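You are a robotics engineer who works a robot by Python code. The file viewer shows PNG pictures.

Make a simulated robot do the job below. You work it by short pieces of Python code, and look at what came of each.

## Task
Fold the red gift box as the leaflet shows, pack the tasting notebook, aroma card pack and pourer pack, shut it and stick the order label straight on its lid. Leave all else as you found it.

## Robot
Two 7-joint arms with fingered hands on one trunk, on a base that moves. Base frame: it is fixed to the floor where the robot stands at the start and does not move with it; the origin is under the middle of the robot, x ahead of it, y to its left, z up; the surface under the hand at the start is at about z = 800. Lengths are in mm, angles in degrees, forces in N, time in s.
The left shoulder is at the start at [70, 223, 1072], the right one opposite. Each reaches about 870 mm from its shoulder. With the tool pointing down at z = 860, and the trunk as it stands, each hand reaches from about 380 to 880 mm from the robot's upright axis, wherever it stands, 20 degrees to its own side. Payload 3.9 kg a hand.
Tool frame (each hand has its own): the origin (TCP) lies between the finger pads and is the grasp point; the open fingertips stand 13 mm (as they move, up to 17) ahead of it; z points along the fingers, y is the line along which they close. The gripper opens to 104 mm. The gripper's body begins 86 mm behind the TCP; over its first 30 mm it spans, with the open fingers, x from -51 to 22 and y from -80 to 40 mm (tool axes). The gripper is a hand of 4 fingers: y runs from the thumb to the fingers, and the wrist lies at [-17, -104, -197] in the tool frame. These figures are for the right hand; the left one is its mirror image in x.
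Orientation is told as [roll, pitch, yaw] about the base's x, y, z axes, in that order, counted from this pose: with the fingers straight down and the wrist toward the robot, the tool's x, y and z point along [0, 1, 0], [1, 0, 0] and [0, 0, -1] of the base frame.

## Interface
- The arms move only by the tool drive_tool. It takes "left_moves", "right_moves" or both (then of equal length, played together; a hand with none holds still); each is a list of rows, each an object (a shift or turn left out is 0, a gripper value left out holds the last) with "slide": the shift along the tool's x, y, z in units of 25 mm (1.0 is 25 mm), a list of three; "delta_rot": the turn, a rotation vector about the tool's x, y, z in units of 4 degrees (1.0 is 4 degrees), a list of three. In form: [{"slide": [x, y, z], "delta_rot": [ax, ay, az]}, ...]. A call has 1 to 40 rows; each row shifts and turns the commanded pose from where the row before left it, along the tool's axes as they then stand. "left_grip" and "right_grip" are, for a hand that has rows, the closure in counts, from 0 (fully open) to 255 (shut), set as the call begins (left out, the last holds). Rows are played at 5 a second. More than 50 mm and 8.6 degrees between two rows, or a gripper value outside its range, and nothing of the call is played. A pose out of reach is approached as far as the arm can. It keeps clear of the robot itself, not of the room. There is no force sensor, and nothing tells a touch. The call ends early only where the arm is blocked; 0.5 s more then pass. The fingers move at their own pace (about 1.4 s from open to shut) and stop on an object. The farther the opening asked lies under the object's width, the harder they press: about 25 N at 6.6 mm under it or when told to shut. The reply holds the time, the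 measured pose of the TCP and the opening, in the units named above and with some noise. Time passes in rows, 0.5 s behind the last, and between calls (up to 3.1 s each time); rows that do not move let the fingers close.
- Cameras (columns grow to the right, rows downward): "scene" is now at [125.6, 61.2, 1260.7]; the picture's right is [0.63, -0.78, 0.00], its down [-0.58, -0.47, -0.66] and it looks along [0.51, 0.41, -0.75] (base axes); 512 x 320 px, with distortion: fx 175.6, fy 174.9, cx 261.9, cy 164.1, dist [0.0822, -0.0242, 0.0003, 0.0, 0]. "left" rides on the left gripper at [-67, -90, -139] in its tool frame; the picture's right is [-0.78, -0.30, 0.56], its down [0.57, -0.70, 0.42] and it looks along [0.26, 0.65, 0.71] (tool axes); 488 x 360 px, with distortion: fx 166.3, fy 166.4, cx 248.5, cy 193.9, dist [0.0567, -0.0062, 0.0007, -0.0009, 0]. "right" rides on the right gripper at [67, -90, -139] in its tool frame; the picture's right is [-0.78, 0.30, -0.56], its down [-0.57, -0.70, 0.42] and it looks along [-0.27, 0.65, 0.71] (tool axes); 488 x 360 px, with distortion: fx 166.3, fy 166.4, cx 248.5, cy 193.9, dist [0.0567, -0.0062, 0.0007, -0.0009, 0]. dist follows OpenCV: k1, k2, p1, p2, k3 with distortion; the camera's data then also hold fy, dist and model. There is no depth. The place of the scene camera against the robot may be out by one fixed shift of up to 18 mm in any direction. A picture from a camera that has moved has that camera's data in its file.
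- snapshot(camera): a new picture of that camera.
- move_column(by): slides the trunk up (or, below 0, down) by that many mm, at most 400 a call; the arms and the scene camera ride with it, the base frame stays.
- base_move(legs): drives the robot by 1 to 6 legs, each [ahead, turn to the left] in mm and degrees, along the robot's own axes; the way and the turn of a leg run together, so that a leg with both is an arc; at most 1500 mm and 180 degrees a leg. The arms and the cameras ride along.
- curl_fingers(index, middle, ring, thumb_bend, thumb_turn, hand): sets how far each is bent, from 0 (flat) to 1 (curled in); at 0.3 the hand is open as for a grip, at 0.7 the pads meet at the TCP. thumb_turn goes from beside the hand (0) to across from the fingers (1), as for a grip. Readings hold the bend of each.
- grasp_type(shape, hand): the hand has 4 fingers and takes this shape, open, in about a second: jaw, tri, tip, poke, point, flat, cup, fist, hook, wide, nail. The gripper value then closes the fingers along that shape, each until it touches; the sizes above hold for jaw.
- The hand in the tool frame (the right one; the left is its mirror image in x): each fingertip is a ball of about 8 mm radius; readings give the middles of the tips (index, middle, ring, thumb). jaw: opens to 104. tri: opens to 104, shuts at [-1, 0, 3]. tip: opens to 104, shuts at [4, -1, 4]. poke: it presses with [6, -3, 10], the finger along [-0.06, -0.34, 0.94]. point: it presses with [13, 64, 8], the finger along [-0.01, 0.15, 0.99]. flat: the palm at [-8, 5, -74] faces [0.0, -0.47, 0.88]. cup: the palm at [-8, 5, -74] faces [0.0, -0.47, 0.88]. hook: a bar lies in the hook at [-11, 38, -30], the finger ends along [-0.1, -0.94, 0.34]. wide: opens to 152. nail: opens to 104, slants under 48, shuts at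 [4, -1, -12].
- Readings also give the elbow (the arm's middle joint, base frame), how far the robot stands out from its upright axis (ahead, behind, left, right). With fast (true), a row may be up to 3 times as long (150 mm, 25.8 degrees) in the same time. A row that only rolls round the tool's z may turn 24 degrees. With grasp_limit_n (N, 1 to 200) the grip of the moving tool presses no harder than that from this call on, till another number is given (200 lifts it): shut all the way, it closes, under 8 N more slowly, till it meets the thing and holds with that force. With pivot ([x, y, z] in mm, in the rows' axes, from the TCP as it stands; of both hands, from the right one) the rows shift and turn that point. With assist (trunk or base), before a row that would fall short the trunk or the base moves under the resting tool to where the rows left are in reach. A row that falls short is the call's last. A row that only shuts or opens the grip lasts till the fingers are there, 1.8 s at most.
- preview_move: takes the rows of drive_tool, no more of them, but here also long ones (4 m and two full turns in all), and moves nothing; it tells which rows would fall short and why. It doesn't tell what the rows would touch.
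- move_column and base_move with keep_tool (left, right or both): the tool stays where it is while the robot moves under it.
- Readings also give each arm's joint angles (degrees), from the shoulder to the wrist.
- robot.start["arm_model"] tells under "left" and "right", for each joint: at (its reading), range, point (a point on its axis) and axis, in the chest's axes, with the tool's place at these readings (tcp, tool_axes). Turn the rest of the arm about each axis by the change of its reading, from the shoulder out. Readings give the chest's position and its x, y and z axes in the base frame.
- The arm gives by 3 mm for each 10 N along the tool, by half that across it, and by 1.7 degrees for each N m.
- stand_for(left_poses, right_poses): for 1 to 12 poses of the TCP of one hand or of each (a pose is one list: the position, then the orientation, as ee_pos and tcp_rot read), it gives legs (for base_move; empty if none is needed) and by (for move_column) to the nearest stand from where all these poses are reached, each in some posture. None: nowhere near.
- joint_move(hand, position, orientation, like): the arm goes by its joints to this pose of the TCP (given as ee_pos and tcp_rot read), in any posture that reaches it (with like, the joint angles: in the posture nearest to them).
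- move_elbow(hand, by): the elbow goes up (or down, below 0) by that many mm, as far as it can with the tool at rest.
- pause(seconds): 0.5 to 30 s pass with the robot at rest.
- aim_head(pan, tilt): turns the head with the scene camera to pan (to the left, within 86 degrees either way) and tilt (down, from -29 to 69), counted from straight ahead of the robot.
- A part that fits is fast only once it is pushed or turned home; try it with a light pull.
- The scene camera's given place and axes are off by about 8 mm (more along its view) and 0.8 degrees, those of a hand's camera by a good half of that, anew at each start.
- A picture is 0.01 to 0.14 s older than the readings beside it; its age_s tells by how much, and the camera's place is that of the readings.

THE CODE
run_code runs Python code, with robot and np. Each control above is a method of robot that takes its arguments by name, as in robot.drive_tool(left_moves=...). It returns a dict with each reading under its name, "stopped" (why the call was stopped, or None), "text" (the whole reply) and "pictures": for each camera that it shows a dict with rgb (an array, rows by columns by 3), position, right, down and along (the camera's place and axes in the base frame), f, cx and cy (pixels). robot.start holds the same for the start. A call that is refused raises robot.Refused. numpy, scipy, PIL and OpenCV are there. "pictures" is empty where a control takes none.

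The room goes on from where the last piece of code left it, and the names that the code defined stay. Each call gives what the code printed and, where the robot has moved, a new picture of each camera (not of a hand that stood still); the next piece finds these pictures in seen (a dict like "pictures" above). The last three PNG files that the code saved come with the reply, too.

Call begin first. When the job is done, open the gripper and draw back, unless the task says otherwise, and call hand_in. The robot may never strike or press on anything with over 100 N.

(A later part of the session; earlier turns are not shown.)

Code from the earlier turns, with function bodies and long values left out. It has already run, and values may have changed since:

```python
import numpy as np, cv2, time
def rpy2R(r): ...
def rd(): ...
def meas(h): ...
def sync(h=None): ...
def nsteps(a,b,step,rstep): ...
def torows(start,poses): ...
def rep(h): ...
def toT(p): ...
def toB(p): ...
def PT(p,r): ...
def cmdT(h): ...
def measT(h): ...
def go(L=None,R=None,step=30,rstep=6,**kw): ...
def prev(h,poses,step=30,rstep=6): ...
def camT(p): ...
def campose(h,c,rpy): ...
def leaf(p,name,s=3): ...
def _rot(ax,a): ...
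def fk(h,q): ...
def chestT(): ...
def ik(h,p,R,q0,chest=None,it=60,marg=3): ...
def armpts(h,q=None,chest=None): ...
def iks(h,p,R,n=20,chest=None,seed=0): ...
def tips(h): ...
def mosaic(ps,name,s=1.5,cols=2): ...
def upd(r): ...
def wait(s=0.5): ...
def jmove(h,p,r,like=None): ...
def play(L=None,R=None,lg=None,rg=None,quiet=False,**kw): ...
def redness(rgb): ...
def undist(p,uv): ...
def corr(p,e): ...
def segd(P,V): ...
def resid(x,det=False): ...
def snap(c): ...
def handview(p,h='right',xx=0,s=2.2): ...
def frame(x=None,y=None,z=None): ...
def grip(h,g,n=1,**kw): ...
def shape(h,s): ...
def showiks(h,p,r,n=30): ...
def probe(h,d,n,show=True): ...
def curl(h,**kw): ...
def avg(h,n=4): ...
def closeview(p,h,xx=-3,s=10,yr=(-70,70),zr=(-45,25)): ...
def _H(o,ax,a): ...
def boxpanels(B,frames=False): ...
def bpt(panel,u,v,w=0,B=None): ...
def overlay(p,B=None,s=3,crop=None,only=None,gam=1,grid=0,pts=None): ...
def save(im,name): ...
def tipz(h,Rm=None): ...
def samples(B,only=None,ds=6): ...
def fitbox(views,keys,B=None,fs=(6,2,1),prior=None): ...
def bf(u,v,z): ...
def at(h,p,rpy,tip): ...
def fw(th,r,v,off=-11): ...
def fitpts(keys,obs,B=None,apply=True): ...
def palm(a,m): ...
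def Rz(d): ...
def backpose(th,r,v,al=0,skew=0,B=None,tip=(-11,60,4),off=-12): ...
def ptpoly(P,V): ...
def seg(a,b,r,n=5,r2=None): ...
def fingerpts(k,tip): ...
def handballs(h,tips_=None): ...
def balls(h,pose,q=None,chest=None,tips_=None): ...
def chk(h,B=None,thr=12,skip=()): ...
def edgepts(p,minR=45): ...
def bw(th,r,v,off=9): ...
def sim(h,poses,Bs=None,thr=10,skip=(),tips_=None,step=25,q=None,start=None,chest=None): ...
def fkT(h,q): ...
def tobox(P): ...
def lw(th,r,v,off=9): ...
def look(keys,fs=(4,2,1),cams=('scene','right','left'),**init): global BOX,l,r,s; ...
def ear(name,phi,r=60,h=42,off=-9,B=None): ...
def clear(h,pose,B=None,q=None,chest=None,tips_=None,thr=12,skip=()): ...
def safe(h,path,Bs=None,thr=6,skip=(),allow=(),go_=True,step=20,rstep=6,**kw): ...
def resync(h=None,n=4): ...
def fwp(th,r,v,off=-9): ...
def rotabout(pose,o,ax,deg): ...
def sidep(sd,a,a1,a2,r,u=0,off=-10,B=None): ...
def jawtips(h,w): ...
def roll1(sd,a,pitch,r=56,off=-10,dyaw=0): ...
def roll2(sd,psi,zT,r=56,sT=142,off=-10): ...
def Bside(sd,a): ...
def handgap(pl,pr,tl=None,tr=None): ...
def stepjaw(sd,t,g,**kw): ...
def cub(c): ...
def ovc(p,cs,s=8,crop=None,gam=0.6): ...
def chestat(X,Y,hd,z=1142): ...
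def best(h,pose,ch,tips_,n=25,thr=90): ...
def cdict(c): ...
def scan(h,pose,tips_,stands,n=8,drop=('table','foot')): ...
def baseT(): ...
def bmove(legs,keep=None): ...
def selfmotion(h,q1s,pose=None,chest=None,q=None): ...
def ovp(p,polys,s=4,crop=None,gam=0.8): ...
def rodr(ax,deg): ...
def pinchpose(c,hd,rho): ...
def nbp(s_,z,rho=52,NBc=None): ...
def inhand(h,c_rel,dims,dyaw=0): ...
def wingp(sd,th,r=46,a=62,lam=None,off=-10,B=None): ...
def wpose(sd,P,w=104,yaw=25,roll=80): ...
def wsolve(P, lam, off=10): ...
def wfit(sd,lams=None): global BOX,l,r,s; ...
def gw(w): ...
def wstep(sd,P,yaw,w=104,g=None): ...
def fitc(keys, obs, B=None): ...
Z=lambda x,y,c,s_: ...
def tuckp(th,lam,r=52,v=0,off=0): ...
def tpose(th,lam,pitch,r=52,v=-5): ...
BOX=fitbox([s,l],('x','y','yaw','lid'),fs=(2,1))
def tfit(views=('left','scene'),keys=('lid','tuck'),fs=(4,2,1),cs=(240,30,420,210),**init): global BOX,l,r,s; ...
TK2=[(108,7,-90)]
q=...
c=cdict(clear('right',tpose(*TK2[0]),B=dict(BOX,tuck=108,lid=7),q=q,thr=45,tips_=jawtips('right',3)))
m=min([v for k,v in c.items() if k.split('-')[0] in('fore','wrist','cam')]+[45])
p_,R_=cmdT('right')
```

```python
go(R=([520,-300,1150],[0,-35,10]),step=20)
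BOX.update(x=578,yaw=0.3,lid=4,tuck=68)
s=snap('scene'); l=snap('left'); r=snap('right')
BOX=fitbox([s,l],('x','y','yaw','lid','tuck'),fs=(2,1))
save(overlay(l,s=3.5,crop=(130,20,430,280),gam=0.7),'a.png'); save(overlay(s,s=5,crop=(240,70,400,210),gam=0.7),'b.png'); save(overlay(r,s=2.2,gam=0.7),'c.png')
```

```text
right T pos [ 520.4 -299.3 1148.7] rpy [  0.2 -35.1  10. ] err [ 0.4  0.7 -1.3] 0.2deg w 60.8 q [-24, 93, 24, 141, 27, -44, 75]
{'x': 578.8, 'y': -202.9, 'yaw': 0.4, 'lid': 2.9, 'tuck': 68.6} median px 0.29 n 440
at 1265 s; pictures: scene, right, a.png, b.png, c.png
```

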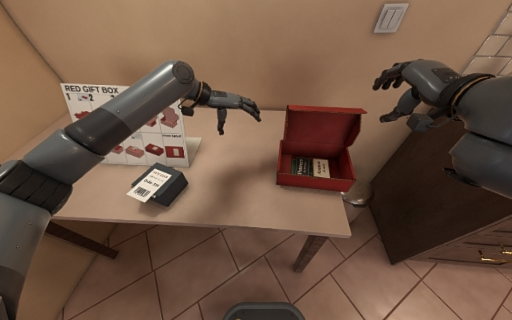

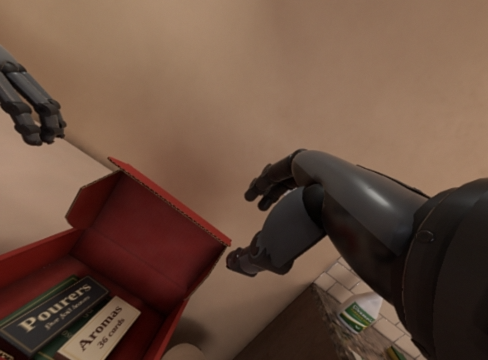

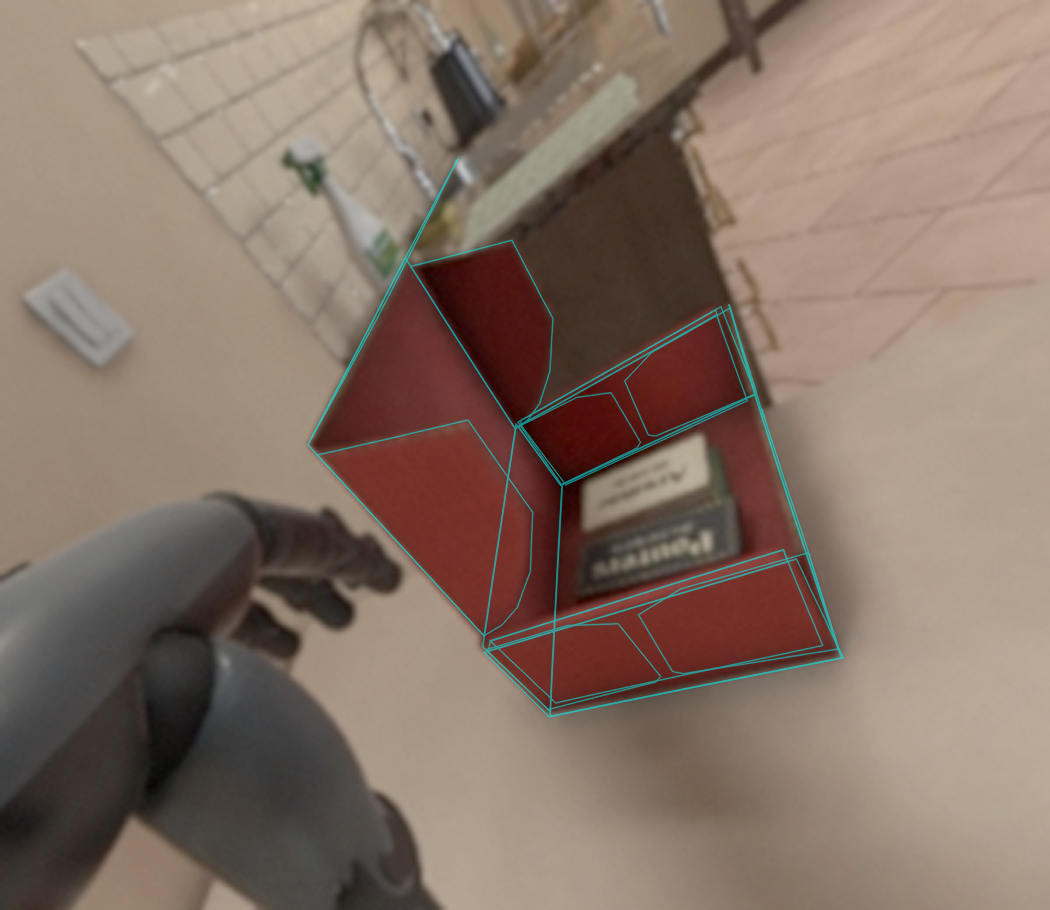

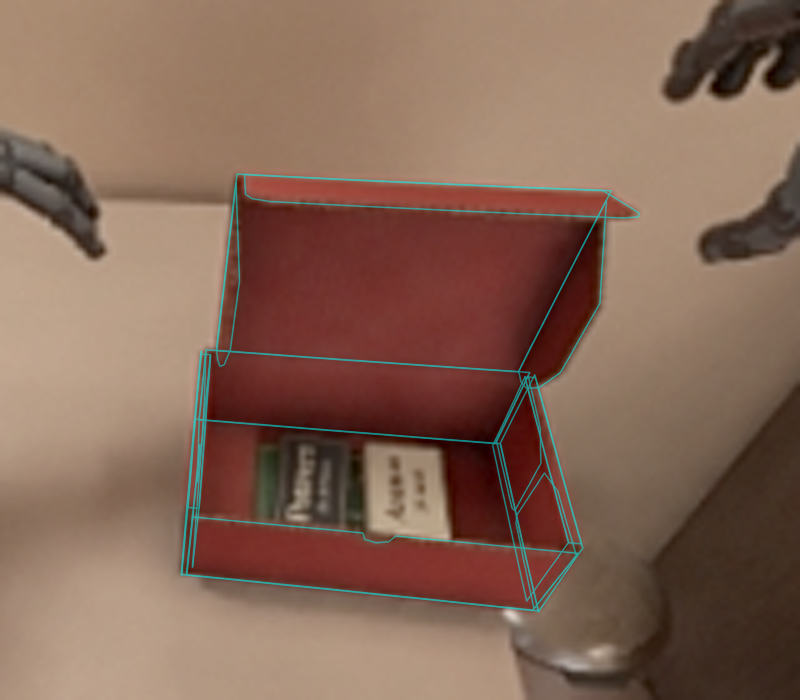

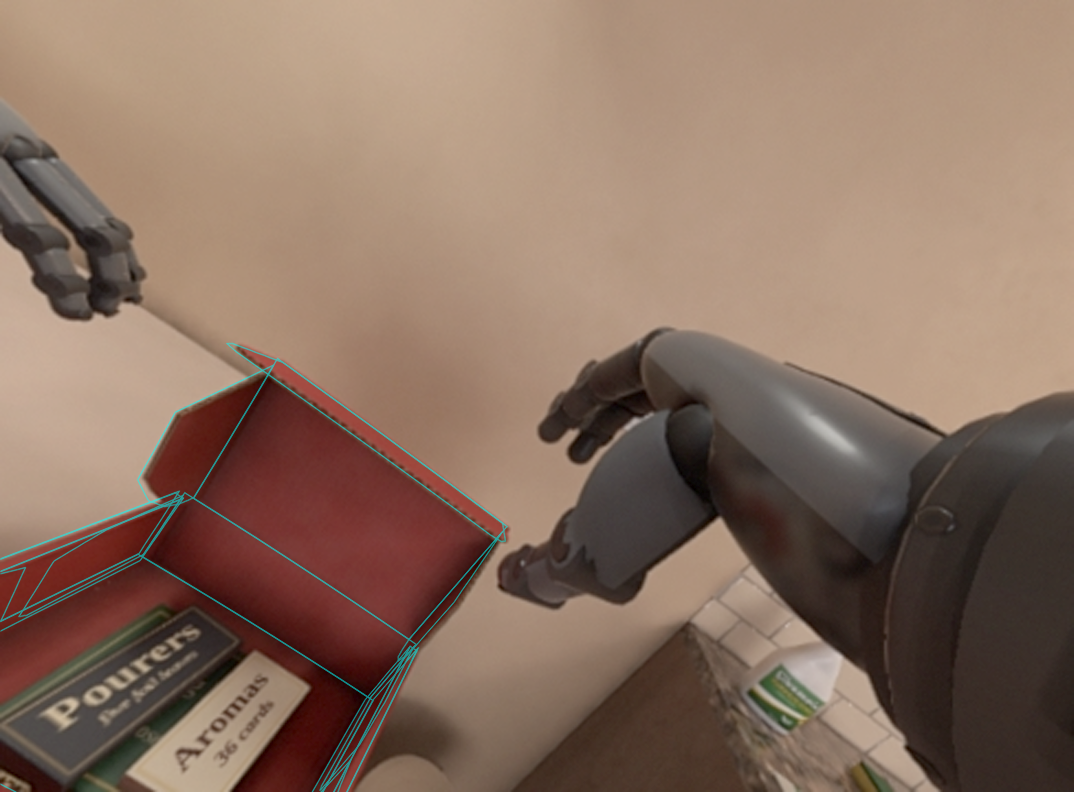

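```python
yb=BOX['yaw']; VV=10
def lidp(lam,d=40,off=-10,v=0): return bpt('lid',329.7-d,v,off,dict(BOX,lid=lam))
def cposeF(lam,pitch,d=40,off=-10,w=104):
    return at('right',lidp(lam,d,off,VV-11),[0,pitch,BOX['yaw']],jawtips('right',w)[1])
def cjaw(lam,th,d=40,r=45):
    F=lidp(lam,d,-10,0); T_=tuckp(th,lam,r,0,-10); e=F-T_; D=np.linalg.norm(e); pitch=-np.degrees(np.arcsin(e[2]/D)); w=D-16
    return cposeF(lam,pitch,d,w=w),gw(w),w,pitch
for lam,th in ((45,68),(48,80),(52,92),(56,104),(62,105),(70,105)): print(lam,th,np.round(cjaw(lam,th)[1:],1))
CA=[(3,0,22,-25),(3,0,25,-11),(15,2,30,-10),(30,6,36,-10),(45,12,40,-10)]
st=(cposeF(3,0,25,-25)[0]+[0,0,70],cposeF(3,0)[1])
q0=np.array([60,60,-42,100,40,-78,58.]); q0=ik('right',*st,q0)[0]; print(np.round(q0),np.round(st[0]))
q=sim('right',[cposeF(*c) for c in CA],Bs=[dict(BOX,lid=c[0]) for c in CA],thr=20,q=q0,start=st,tips_=jawtips('right',104))
for lam,th in ((45,68),(52,92),(62,105),(70,105)):
    P_,g,w,pt=cjaw(lam,th); q=sim('right',[P_],Bs=[dict(BOX,lid=lam,tuck=th)],thr=20,q=q,start=P_,tips_=jawtips('right',w))
q=sim('right',[cposeF(80,-25,35),cposeF(92,-25,30)],Bs=[dict(BOX,lid=80,tuck=95),dict(BOX,lid=92,tuck=88)],thr=20,q=q,start=P_,tips_=jawtips('right',104))
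```

```text
45 68 [94.  65.7 10. ]
48 80 [103.   62.    0.6]
52 92 [114.   57.5  -9.8]
56 104 [127.   52.2 -20.3]
62 105 [128.   51.7 -26.9]
70 105 [128.   51.7 -34.9]
[ 63.  56. -42. 103.  52. -90.  57.] [ 625. -193. 1097.]
  0 [56, 56, -45, 105, 47, -84, 60] ikerr 0 elb [295, -461, 1127] {'thumb-tuck': 2, 'f0-lid': 10, 'f0-tuck': 10, 'f1-lid': 17, 'f1-tuck': 17, 'f2-lid': 13, 'f2-tuck': 13}
  1 [54, 57, -45, 108, 47, -84, 61] ikerr 0 elb [289, -468, 1125] {'f0-lid': -4, 'f0-tuck': -3, 'f1-lid': 3, 'f1-tuck': 3, 'f2-lid': -1, 'f2-tuck': -1, 'thumb-tuck': 13}
  2 [52, 59, -43, 114, 48, -87, 64] ikerr 0 elb [280, -479, 1123] {'f0-lid': 0, 'f0-tuck': 0, 'f1-lid': 2, 'f2-lid': 3, 'f2-tuck': 5, 'thumb-tuck': -1, 'f1-tuck': 9}
  3 [50, 60, -42, 118, 52, -90, 65] ikerr 0 elb [273, -486, 1120] {'f0-lid': 2, 'f1-lid': 2, 'thumb-tuck': -4, 'f0-tuck': 11, 'f1-tuck': 20, 'f2-lid': 4, 'f2-tuck': 16}
  4 [49, 60, -42, 119, 56, -93, 66] ikerr 0 elb [271, -487, 1117] {'f0-lid': 2, 'f1-lid': 2, 'f2-lid': 5}
  0 [49, 59, -43, 116, 54, -90, 65] ikerr 0 elb [274, -483, 1115] {'f0-lid': 2, 'f1-lid': 2, 'f2-lid': 5, 'thumb-tuck': 3}
  0 [38, 64, -49, 128, 25, -79, 76] ikerr 0 elb [234, -514, 1096] {'f0-lid': 2, 'f1-lid': 2, 'f2-lid': 5, 'thumb-tuck': 2}
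  0 [28, 64, -56, 129, -8, -72, 88] ikerr 0 elb [200, -525, 1067] {'f0-lid': 2, 'f1-lid': 2, 'f2-lid': 4, 'thumb-tuck': 2}
  0 [23, 63, -59, 125, -25, -69, 95] ikerr 0 elb [184, -525, 1050] {'f0-lid': 2, 'f1-lid': 2, 'f2-lid': 4, 'thumb-front': 10, 'thumb-tuck': 2}
  0 [21, 64, -60, 131, -16, -73, 92] ikerr 0 elb [176, -531, 1052] {'f0-lid': 2, 'f0-tuck': 20, 'f1-lid': 2, 'f2-lid': 5}
  1 [19, 63, -62, 129, -21, -71, 94] ikerr 0 elb [168, -530, 1043] {'f0-lid': 2, 'f1-lid': 2, 'f2-lid': 6}
at 1265 s; pictures: none, as the robot has not moved
```

```python
tgt=(np.array([590,-330,1170.]),rpy2R([0,-10,10]))
q1=ik('right',*tgt,np.array([58,75,-35,120,60,-70,50.]))[0]; q0=np.array(rd()['right_joint angles'])
print(np.round(q1)); PP=np.array([armpts('right',q0+(q1-q0)*t)[1] for t in np.linspace(0,1,9)]); print(np.round(PP).tolist())
if PP[:,2].min()>1100:
    jmove('right',tgt[0],[0,-10,10],like=q1.tolist()); sync('right')
shape('right','wide'); grip('right',30,grasp_limit_n=200); wait(0.5); print(rd()['right_fingertips'])
```

```text
[ 48.  90. -27. 116.  74. -68.  42.]
[[521.0, -301.0, 1148.0], [537.0, -316.0, 1148.0], [551.0, -327.0, 1148.0], [564.0, -335.0, 1148.0], [573.0, -339.0, 1149.0], [581.0, -340.0, 1151.0], [586.0, -339.0, 1155.0], [589.0, -335.0, 1161.0], [590.0, -330.0, 1170.0]]
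right T pos [ 590.3 -330.6 1169.4] rpy [ 0.2 -9.9 10. ] err [ 0.3 -0.6 -0.6] 0.2deg w 60.8 q [48, 89, -25, 116, 74, -69, 41]
[[14.1, 74.0, -7.1], [-10.8, 74.2, -6.8], [-36.1, 75.0, -8.4], [0.0, -75.7, -7.6]]
at 1271 s; pictures: scene, right
```

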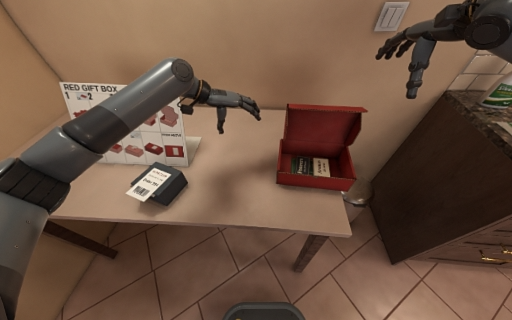

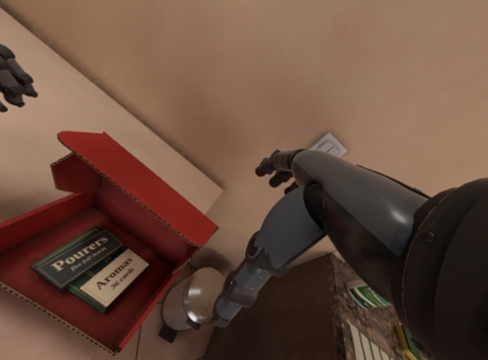

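```python
def cposeW(lam,pitch,d,off): return at('right',lidp(lam,d,off,VV-11),[0,pitch,BOX['yaw']],[-11,74,-7])
CA=[(3,3,15,-28),(3,3,20,-15),(15,5,26,-12),(30,9,32,-11)]
st=(cposeW(*CA[0])[0]+[0,0,70],cposeW(*CA[0])[1])
safe('right',[st],thr=15)
sim('right',[cposeW(*c) for c in CA],Bs=[dict(BOX,lid=c[0]) for c in CA],thr=14)
go(R=[cposeW(*c) for c in CA],step=8,rstep=4)
tfit(lid=30,tuck=68,fs=(3,1.5,1),cs=(240,70,420,220)); save(overlay(r,s=2.2,gam=0.7),'c.png')
```

```text
right T pos [ 612.6 -191.2 1101. ] rpy [-0.1  2.9  0.4] err [-0.4  1.5  0.8] 0.1deg w 134.3 q [67, 59, -46, 104, 59, -90, 59]
  0 [60, 59, -49, 106, 54, -84, 61] ikerr 0 elb [295, -466, 1144] {}
  1 [58, 61, -48, 109, 53, -84, 63] ikerr 0 elb [289, -474, 1142] {'f0-lid': 2, 'f0-tuck': 2, 'f1-lid': 7, 'f1-tuck': 7, 'f2-lid': 3, 'f2-tuck': 3}
  2 [56, 63, -47, 115, 55, -87, 66] ikerr 0 elb [279, -486, 1141] {'f0-lid': 4, 'f0-tuck': 5, 'f1-lid': 4, 'f1-tuck': 10, 'f2-lid': 5, 'f2-tuck': 6}
  3 [54, 65, -46, 120, 59, -89, 68] ikerr 0 elb [271, -494, 1140] {'f0-lid': 3, 'f0-tuck': 13, 'f1-lid': 3, 'f2-lid': 5}
right T pos [ 536.2 -193.3 1009.1] rpy [-0.1  8.7  0.1] err [-0.1 -0.1  0.2] 0.4deg w 134.3 q [55, 65, -47, 120, 58, -88, 69]
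{'lid': 27.8, 'tuck': 63.2} median px 0.59 n 292
at 1278 s; pictures: scene, right, a.png, b.png, c.png
```

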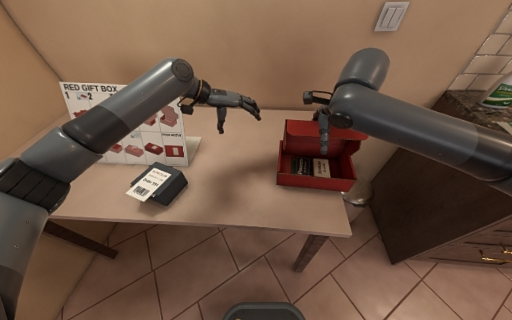

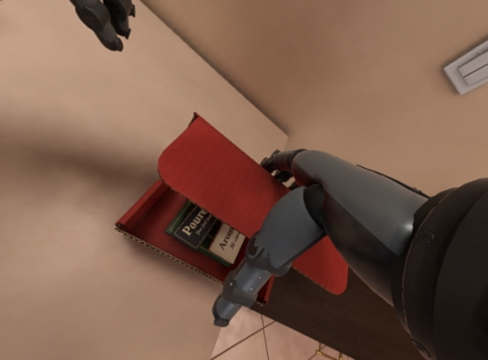

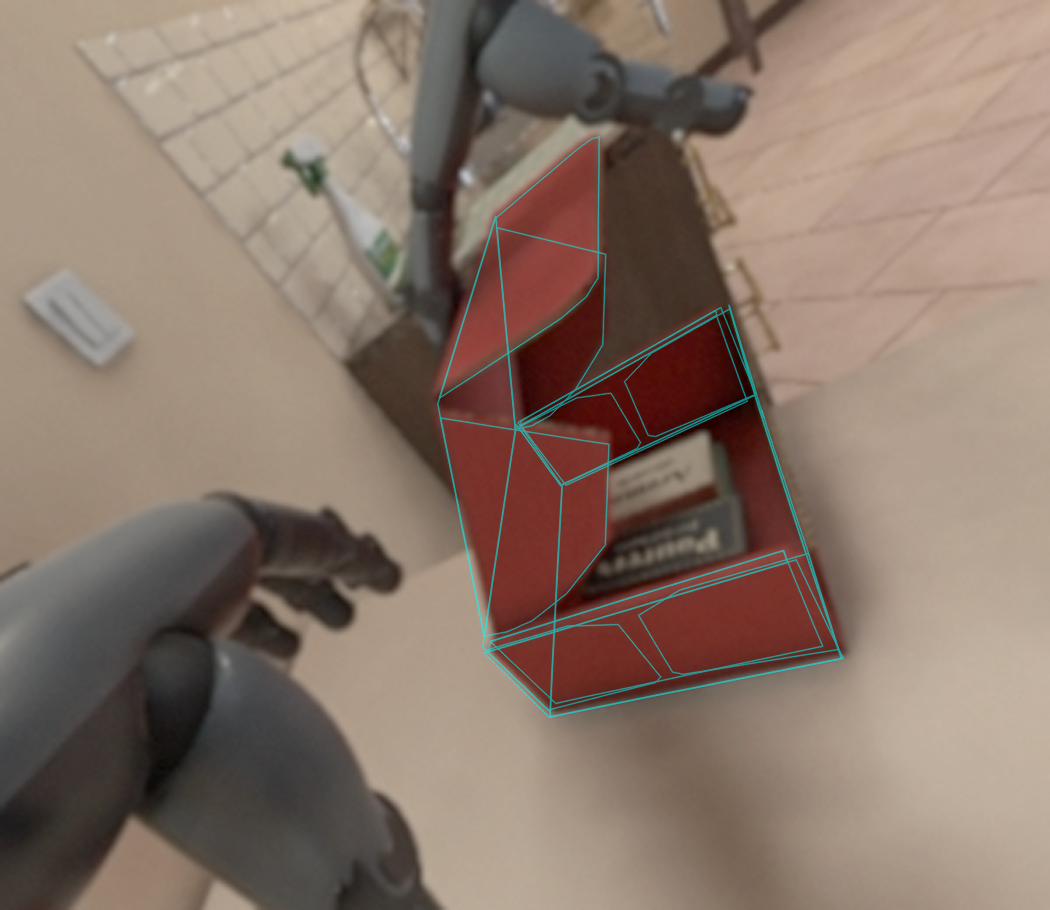

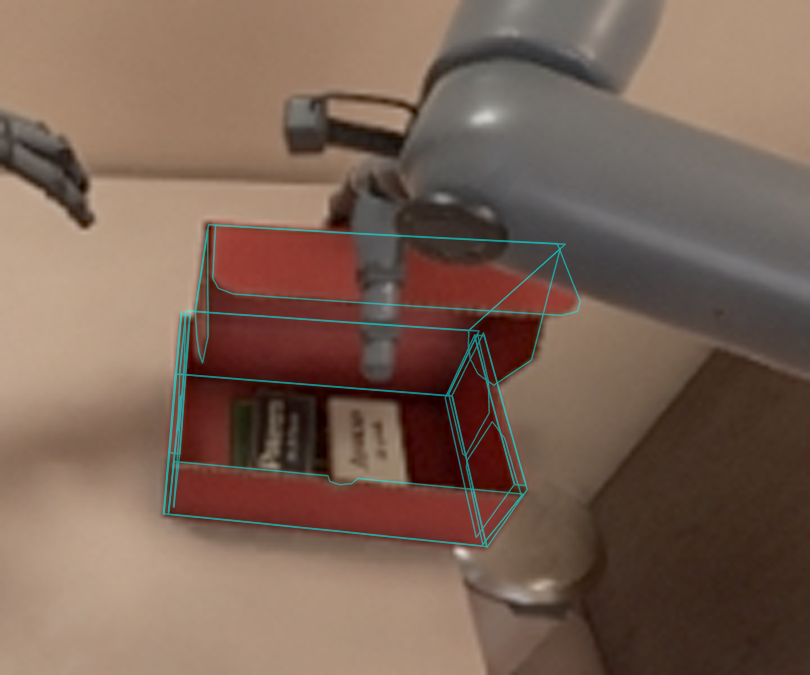

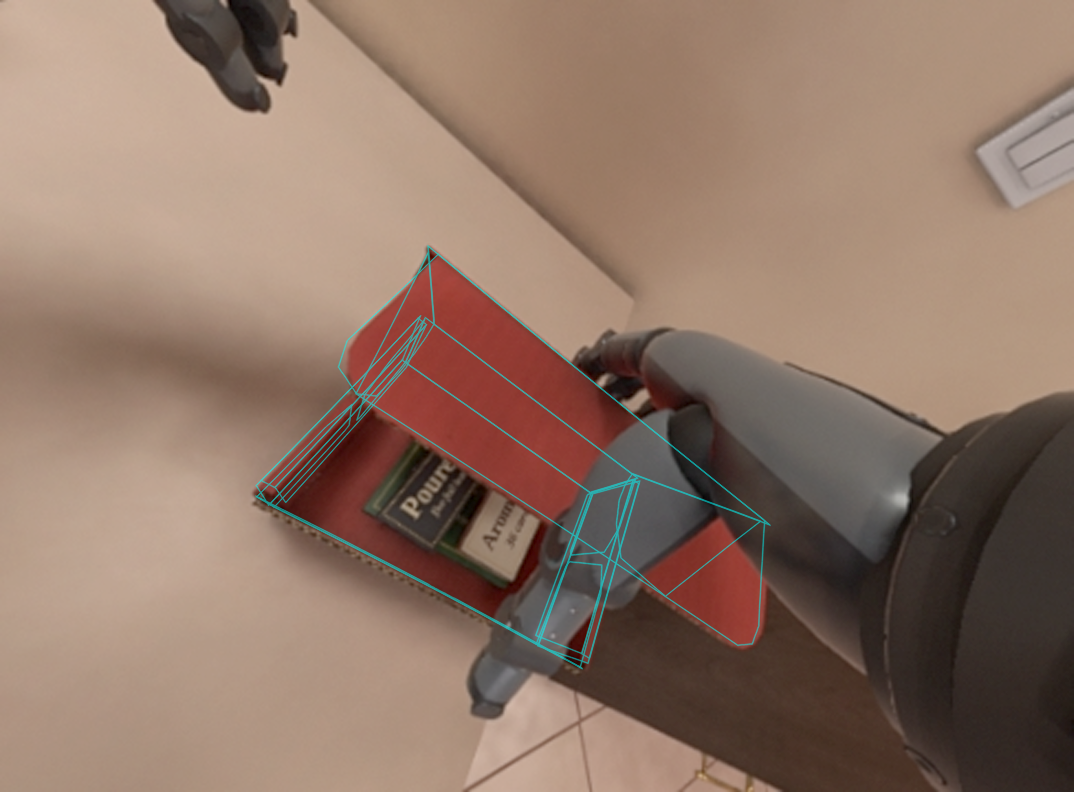

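```python
def enh(p,crop,s_=10,name='a.png',gam=0.6):
    im=p['rgb'][crop[1]:crop[3],crop[0]:crop[2]].astype(float); im=(im/ max(np.percentile(im,99),1)).clip(0,1)**gam*255
    im=cv2.resize(im.astype(np.uint8),None,fx=s_,fy=s_,interpolation=cv2.INTER_CUBIC); save(im,name)
enh(l,(255,95,355,215),8,'a.png'); enh(s,(325,125,375,185),14,'b.png')
```

```text
at 1278 s; pictures: a.png, b.png
```

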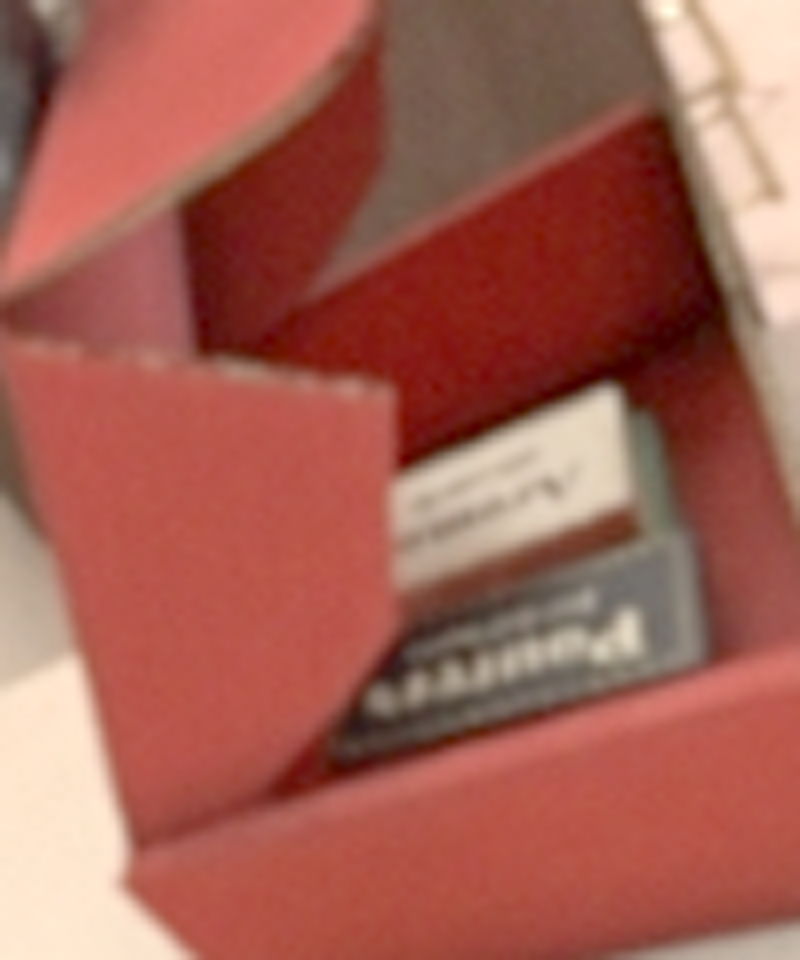

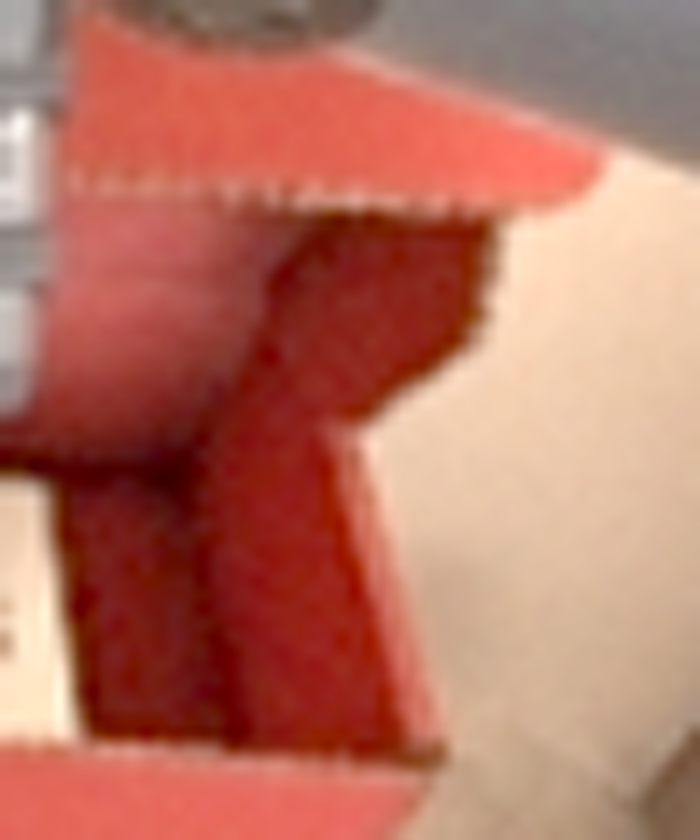

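```python
def gww(w): return int(np.clip(round(255*(1-w/152)),0,255))
def cposeX(lam,pitch,d,w,off=-10): return at('right',lidp(lam,d,off,VV-11),[0,pitch,BOX['yaw']],[-11,w/2+8,np.interp(w,[0,104,134],[4,3.5,-7])])
BOX.update(tuck=67)
go(R=cposeX(42,12,40,134),step=8,rstep=4,quiet=True)
for w in (115,95,78):
    go(R=cposeX(44,12,40,w),rg=gww(w),step=8,rstep=4,quiet=True)
print(np.round([tobox(p) for p in tips('right')]).tolist(), np.round(tobox(tuckp(67,44,45,0,-10))))
tfit(lid=44,tuck=67,fs=(3,1.5,1),cs=(240,70,420,220)); save(overlay(r,s=2.2,gam=0.7),'c.png')
```

```text
[[28.0, 22.0, 982.0], [31.0, -2.0, 980.0], [33.0, -26.0, 986.0], [-96.0, 11.0, 1007.0]] [-71.  -0. 998.]
{'lid': 34.1, 'tuck': 63.5} median px 0.58 n 266
at 1283 s; pictures: scene, right, a.png, b.png, c.png
```

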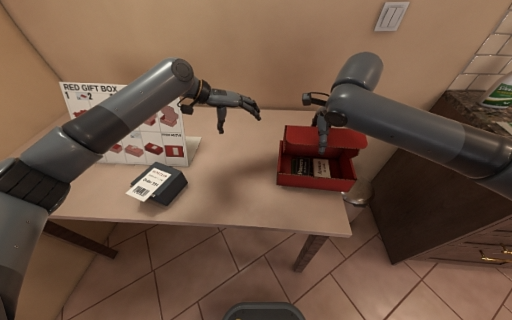

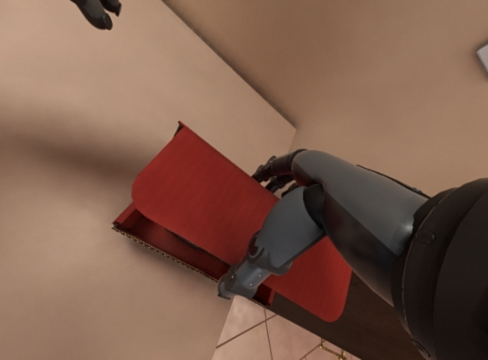

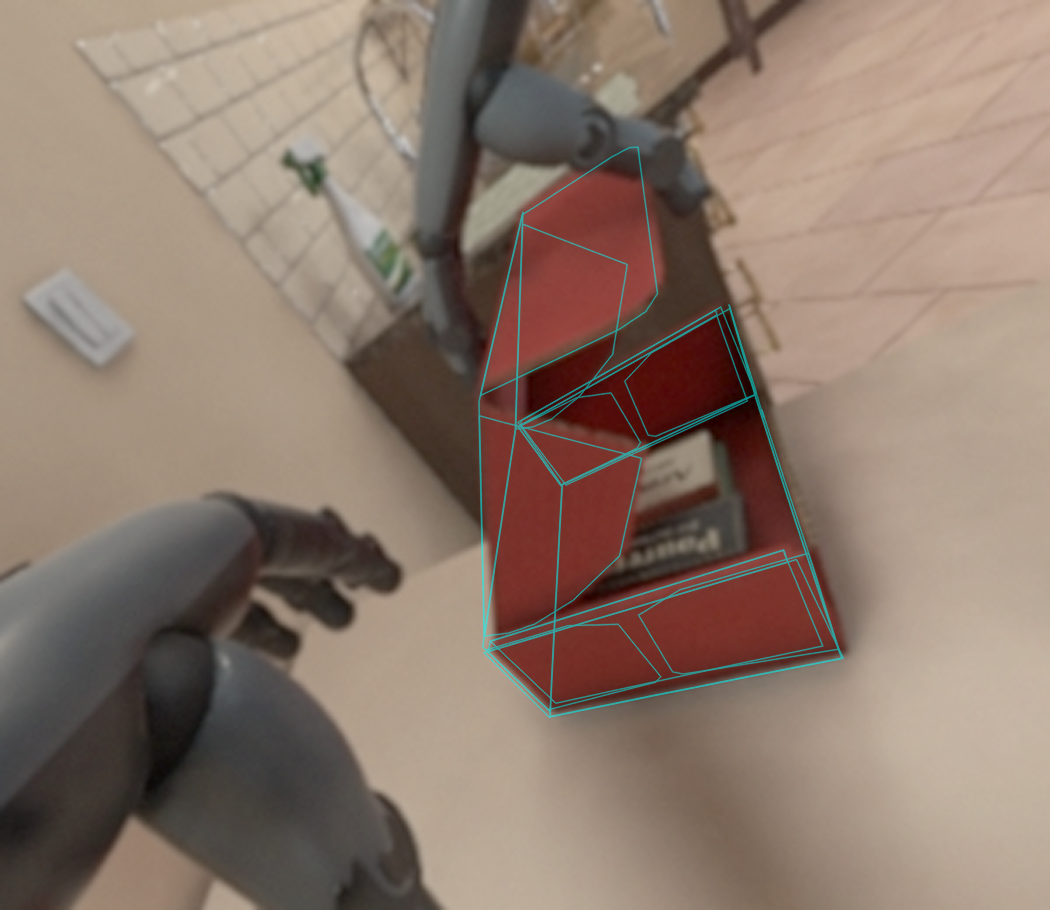

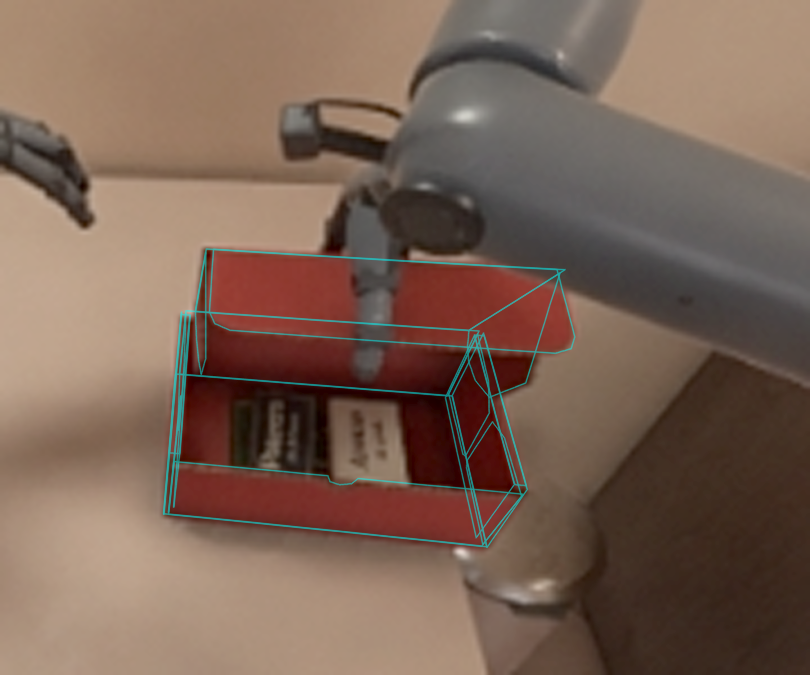

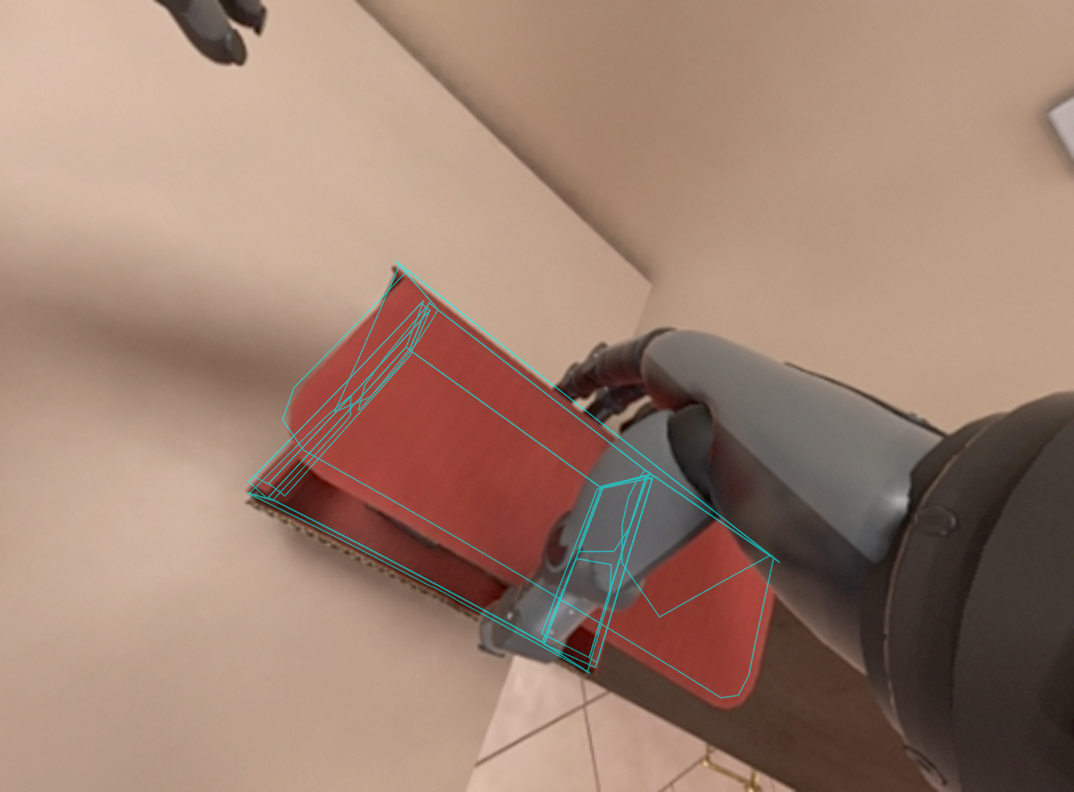

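```python
wait(1.0); print(rd()['right_fingertips'],rd()['right_gripper_width'],rd()['right_bend']); rep('right')
print(np.round([tobox(p) for p in tips('right')]).tolist())
tfit(lid=38,tuck=65,fs=(3,1.5,1),cs=(240,70,420,220))
```

```text
[[12.7, 61.1, 0.1], [-11.8, 64.0, 0.5], [-35.7, 69.2, -5.3], [-0.1, -59.4, 1.0]] 113.6 [0.3, 0.28, 0.24, 0.38, 0.98]
right T pos [ 543.3 -193.5  994.1] rpy [-0.3 11.6  0.2] err [ 0.7 -0.3 -0.3] 0.5deg w 113.6 q [55, 63, -48, 116, 60, -89, 67]
[[24.0, 22.0, 982.0], [27.0, -2.0, 981.0], [33.0, -26.0, 986.0], [-94.0, 10.0, 1005.0]]
{'lid': 35.0, 'tuck': 64.3} median px 0.59 n 253
at 1285 s; pictures: scene, right, a.png, b.png
```

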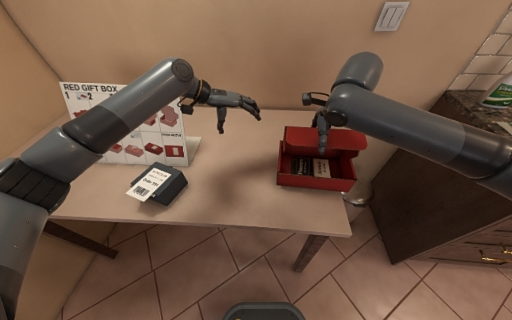

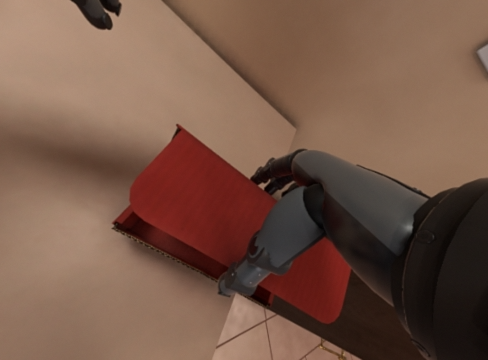

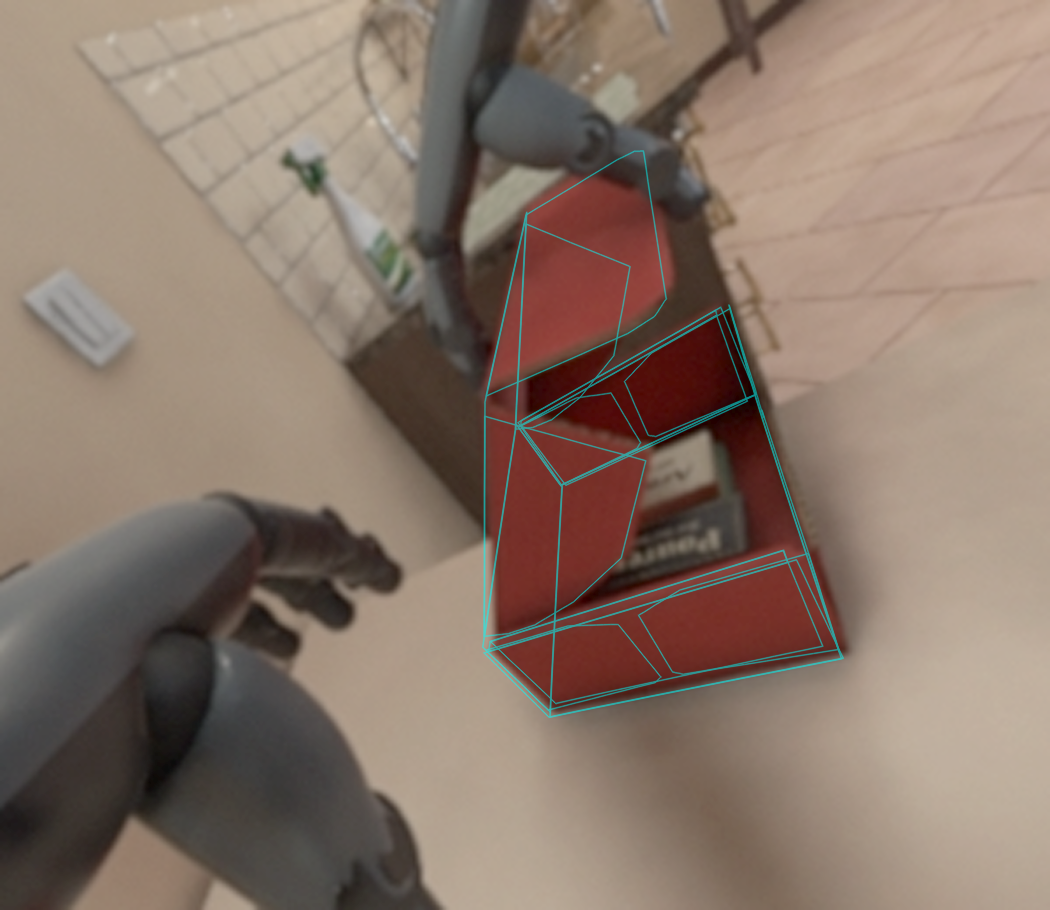

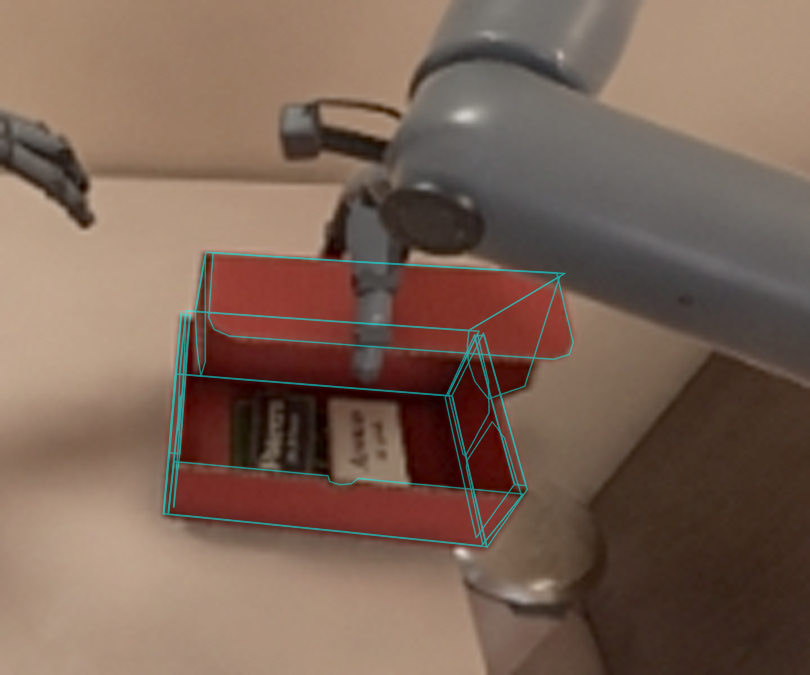

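```python
curl('right',index=0.3,middle=0.3,ring=0.3,thumb_bend=0.34); print(rd()['right_fingertips'])
def ftips(n=3):
    A=[]
    for i in range(n): wait(0.5); A.append(rd()['right_fingertips'])
    return np.mean(A,0)
FT=np.array(rd()['right_fingertips'])
go(R=at('right',lidp(48,38,-10,VV-11),[0,14,yb],FT[1]),step=6,rstep=4)
curl('right',thumb_bend=0.55); FT=ftips(2); print(np.round(FT,1).tolist(),rd()['right_bend'])
print(np.round([tobox(p) for p in tips('right')]).tolist(), np.round(tobox(tuckp(65,48,45,0,-10))))
tfit(lid=48,tuck=65,keys=('x','y','yaw','lid','tuck'),fs=(2,1),cs=(240,70,420,220)); save(overlay(r,s=2.2,gam=0.7),'c.png')
```

```text
right [0.32, 0.3, 0.3, 0.36, 0.97] [[11.6, 58.9, 2.9], [-11.5, 60.4, 4.9], [-35.6, 59.8, 1.0], [0.1, -60.6, 0.8]]
[[11.6, 58.9, 2.9], [-11.5, 60.4, 4.9], [-35.6, 59.8, 1.0], [0.1, -60.6, 0.8]]
right T pos [ 523.8 -193.2  998.5] rpy [-0.3 12.6  0.3] err [ 1.5 -0.3  2.2] 1.4deg w 104.3 q [54, 65, -47, 120, 61, -90, 68]
right [0.31, 0.31, 0.3, 0.49, 0.98] [[12.8, 55.9, 4.0], [-11.3, 57.8, 3.7], [-35.0, 60.0, 1.7], [1.2, -45.7, 2.8]]
[[11.3, 60.1, 2.8], [-11.4, 60.1, 3.8], [-34.4, 58.9, -0.7], [3.2, -34.4, 1.9]] [0.29, 0.3, 0.3, 0.6, 0.98]
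[[2.0, 21.0, 980.0], [1.0, -1.0, 979.0], [2.0, -24.0, 984.0], [-89.0, 13.0, 1002.0]] [-79.  -0. 988.]
{'x': 544.6, 'y': -203.8, 'yaw': -0.6, 'lid': 32.7, 'tuck': 85.8} median px 0.41 n 388
at 1290 s; pictures: scene, right, a.png, b.png, c.png
```

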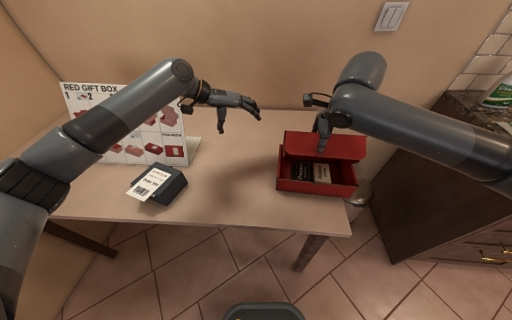

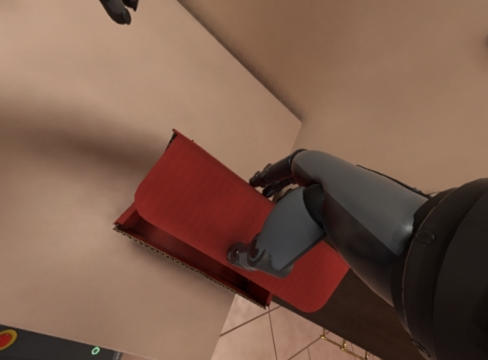

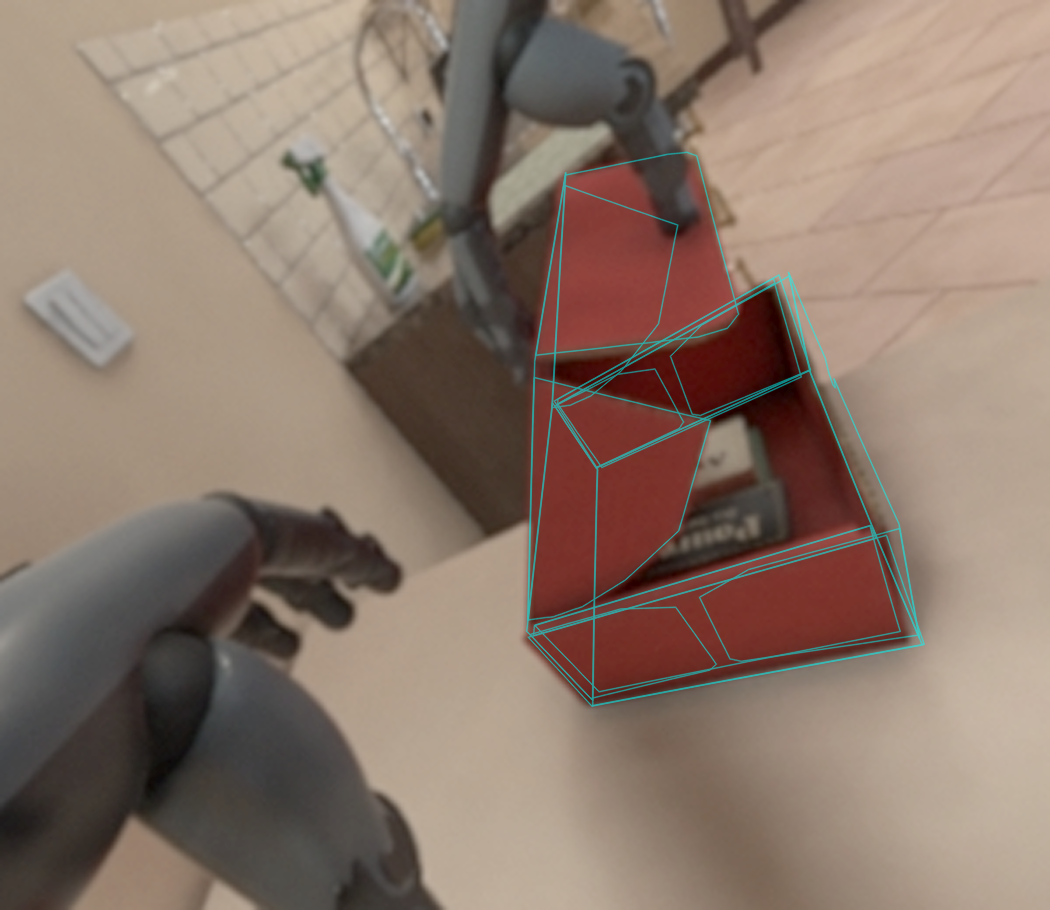

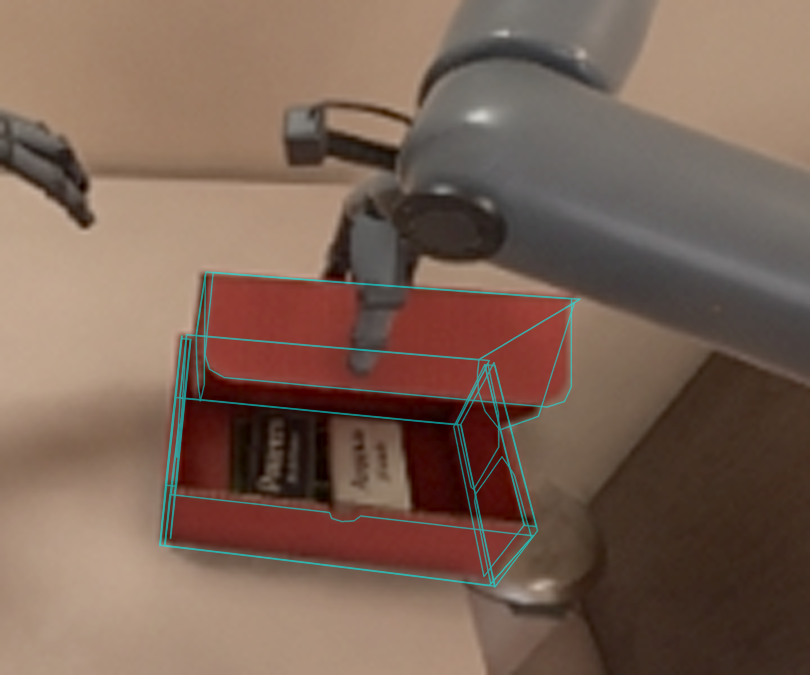

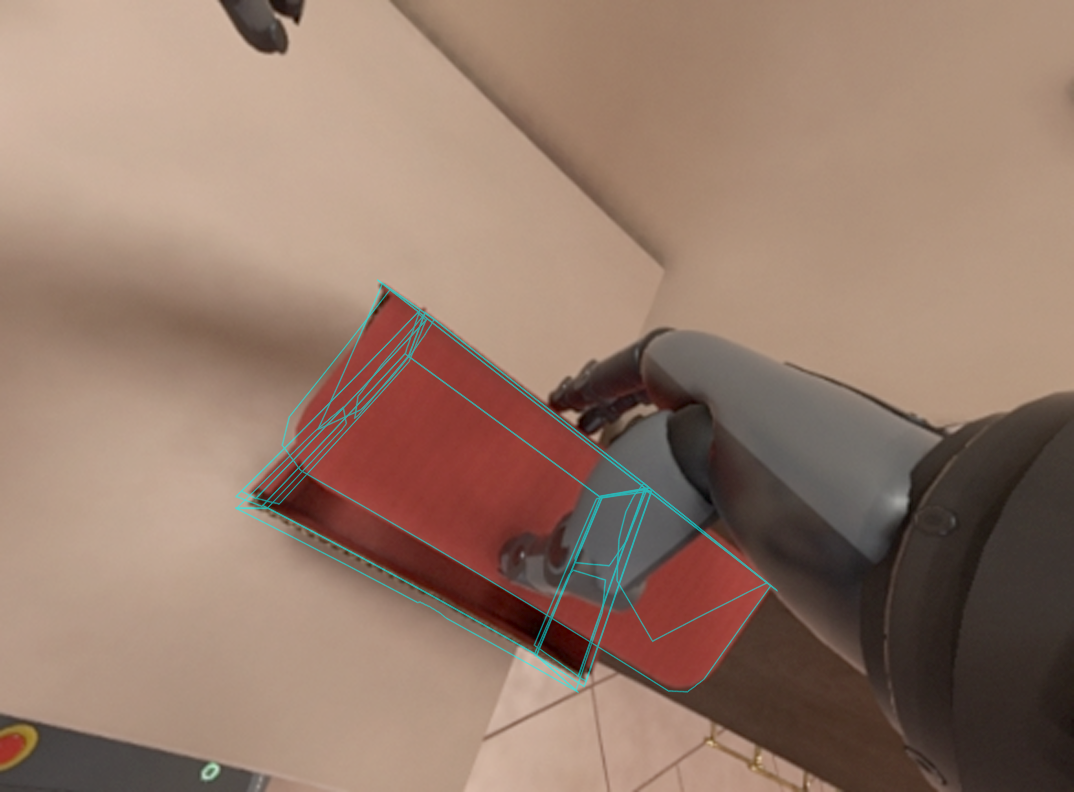

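```python
curl('right',thumb_bend=0.68); FT=ftips(2); print(np.round(FT,1).tolist(),rd()['right_bend']); rep('right')
tfit(lid=33,tuck=102,keys=('x','y','yaw','lid','tuck'),fs=(2,1),cs=(240,70,420,220)); save(overlay(r,s=2.2,gam=0.7),'c.png')
print(np.round([tobox(p) for p in tips('right')]).tolist())
```

```text
right [0.32, 0.3, 0.3, 0.37, 0.98] [[11.9, 57.0, 4.6], [-10.7, 59.1, 3.9], [-34.4, 58.9, -0.7], [2.6, -31.7, 6.1]]
[[12.2, 58.2, 2.8], [-11.6, 59.6, 3.4], [-34.4, 58.9, -0.7], [3.1, -30.7, 5.4]] [0.3, 0.3, 0.3, 0.63, 0.98]
right T pos [ 522.4 -193.4  996.4] rpy [ 0.2 13.8  0.5] err [ 0.1 -0.6  0.1] 0.3deg w 75.0 q [54, 64, -46, 119, 62, -90, 68]
{'x': 547.7, 'y': -203.8, 'yaw': 0.4, 'lid': 34.3, 'tuck': 59.7} median px 0.26 n 378
[[30.0, 23.0, 979.0], [32.0, -1.0, 979.0], [32.0, -24.0, 983.0], [-56.0, 14.0, 998.0]]
at 1292 s; pictures: scene, right, a.png, b.png, c.png
```

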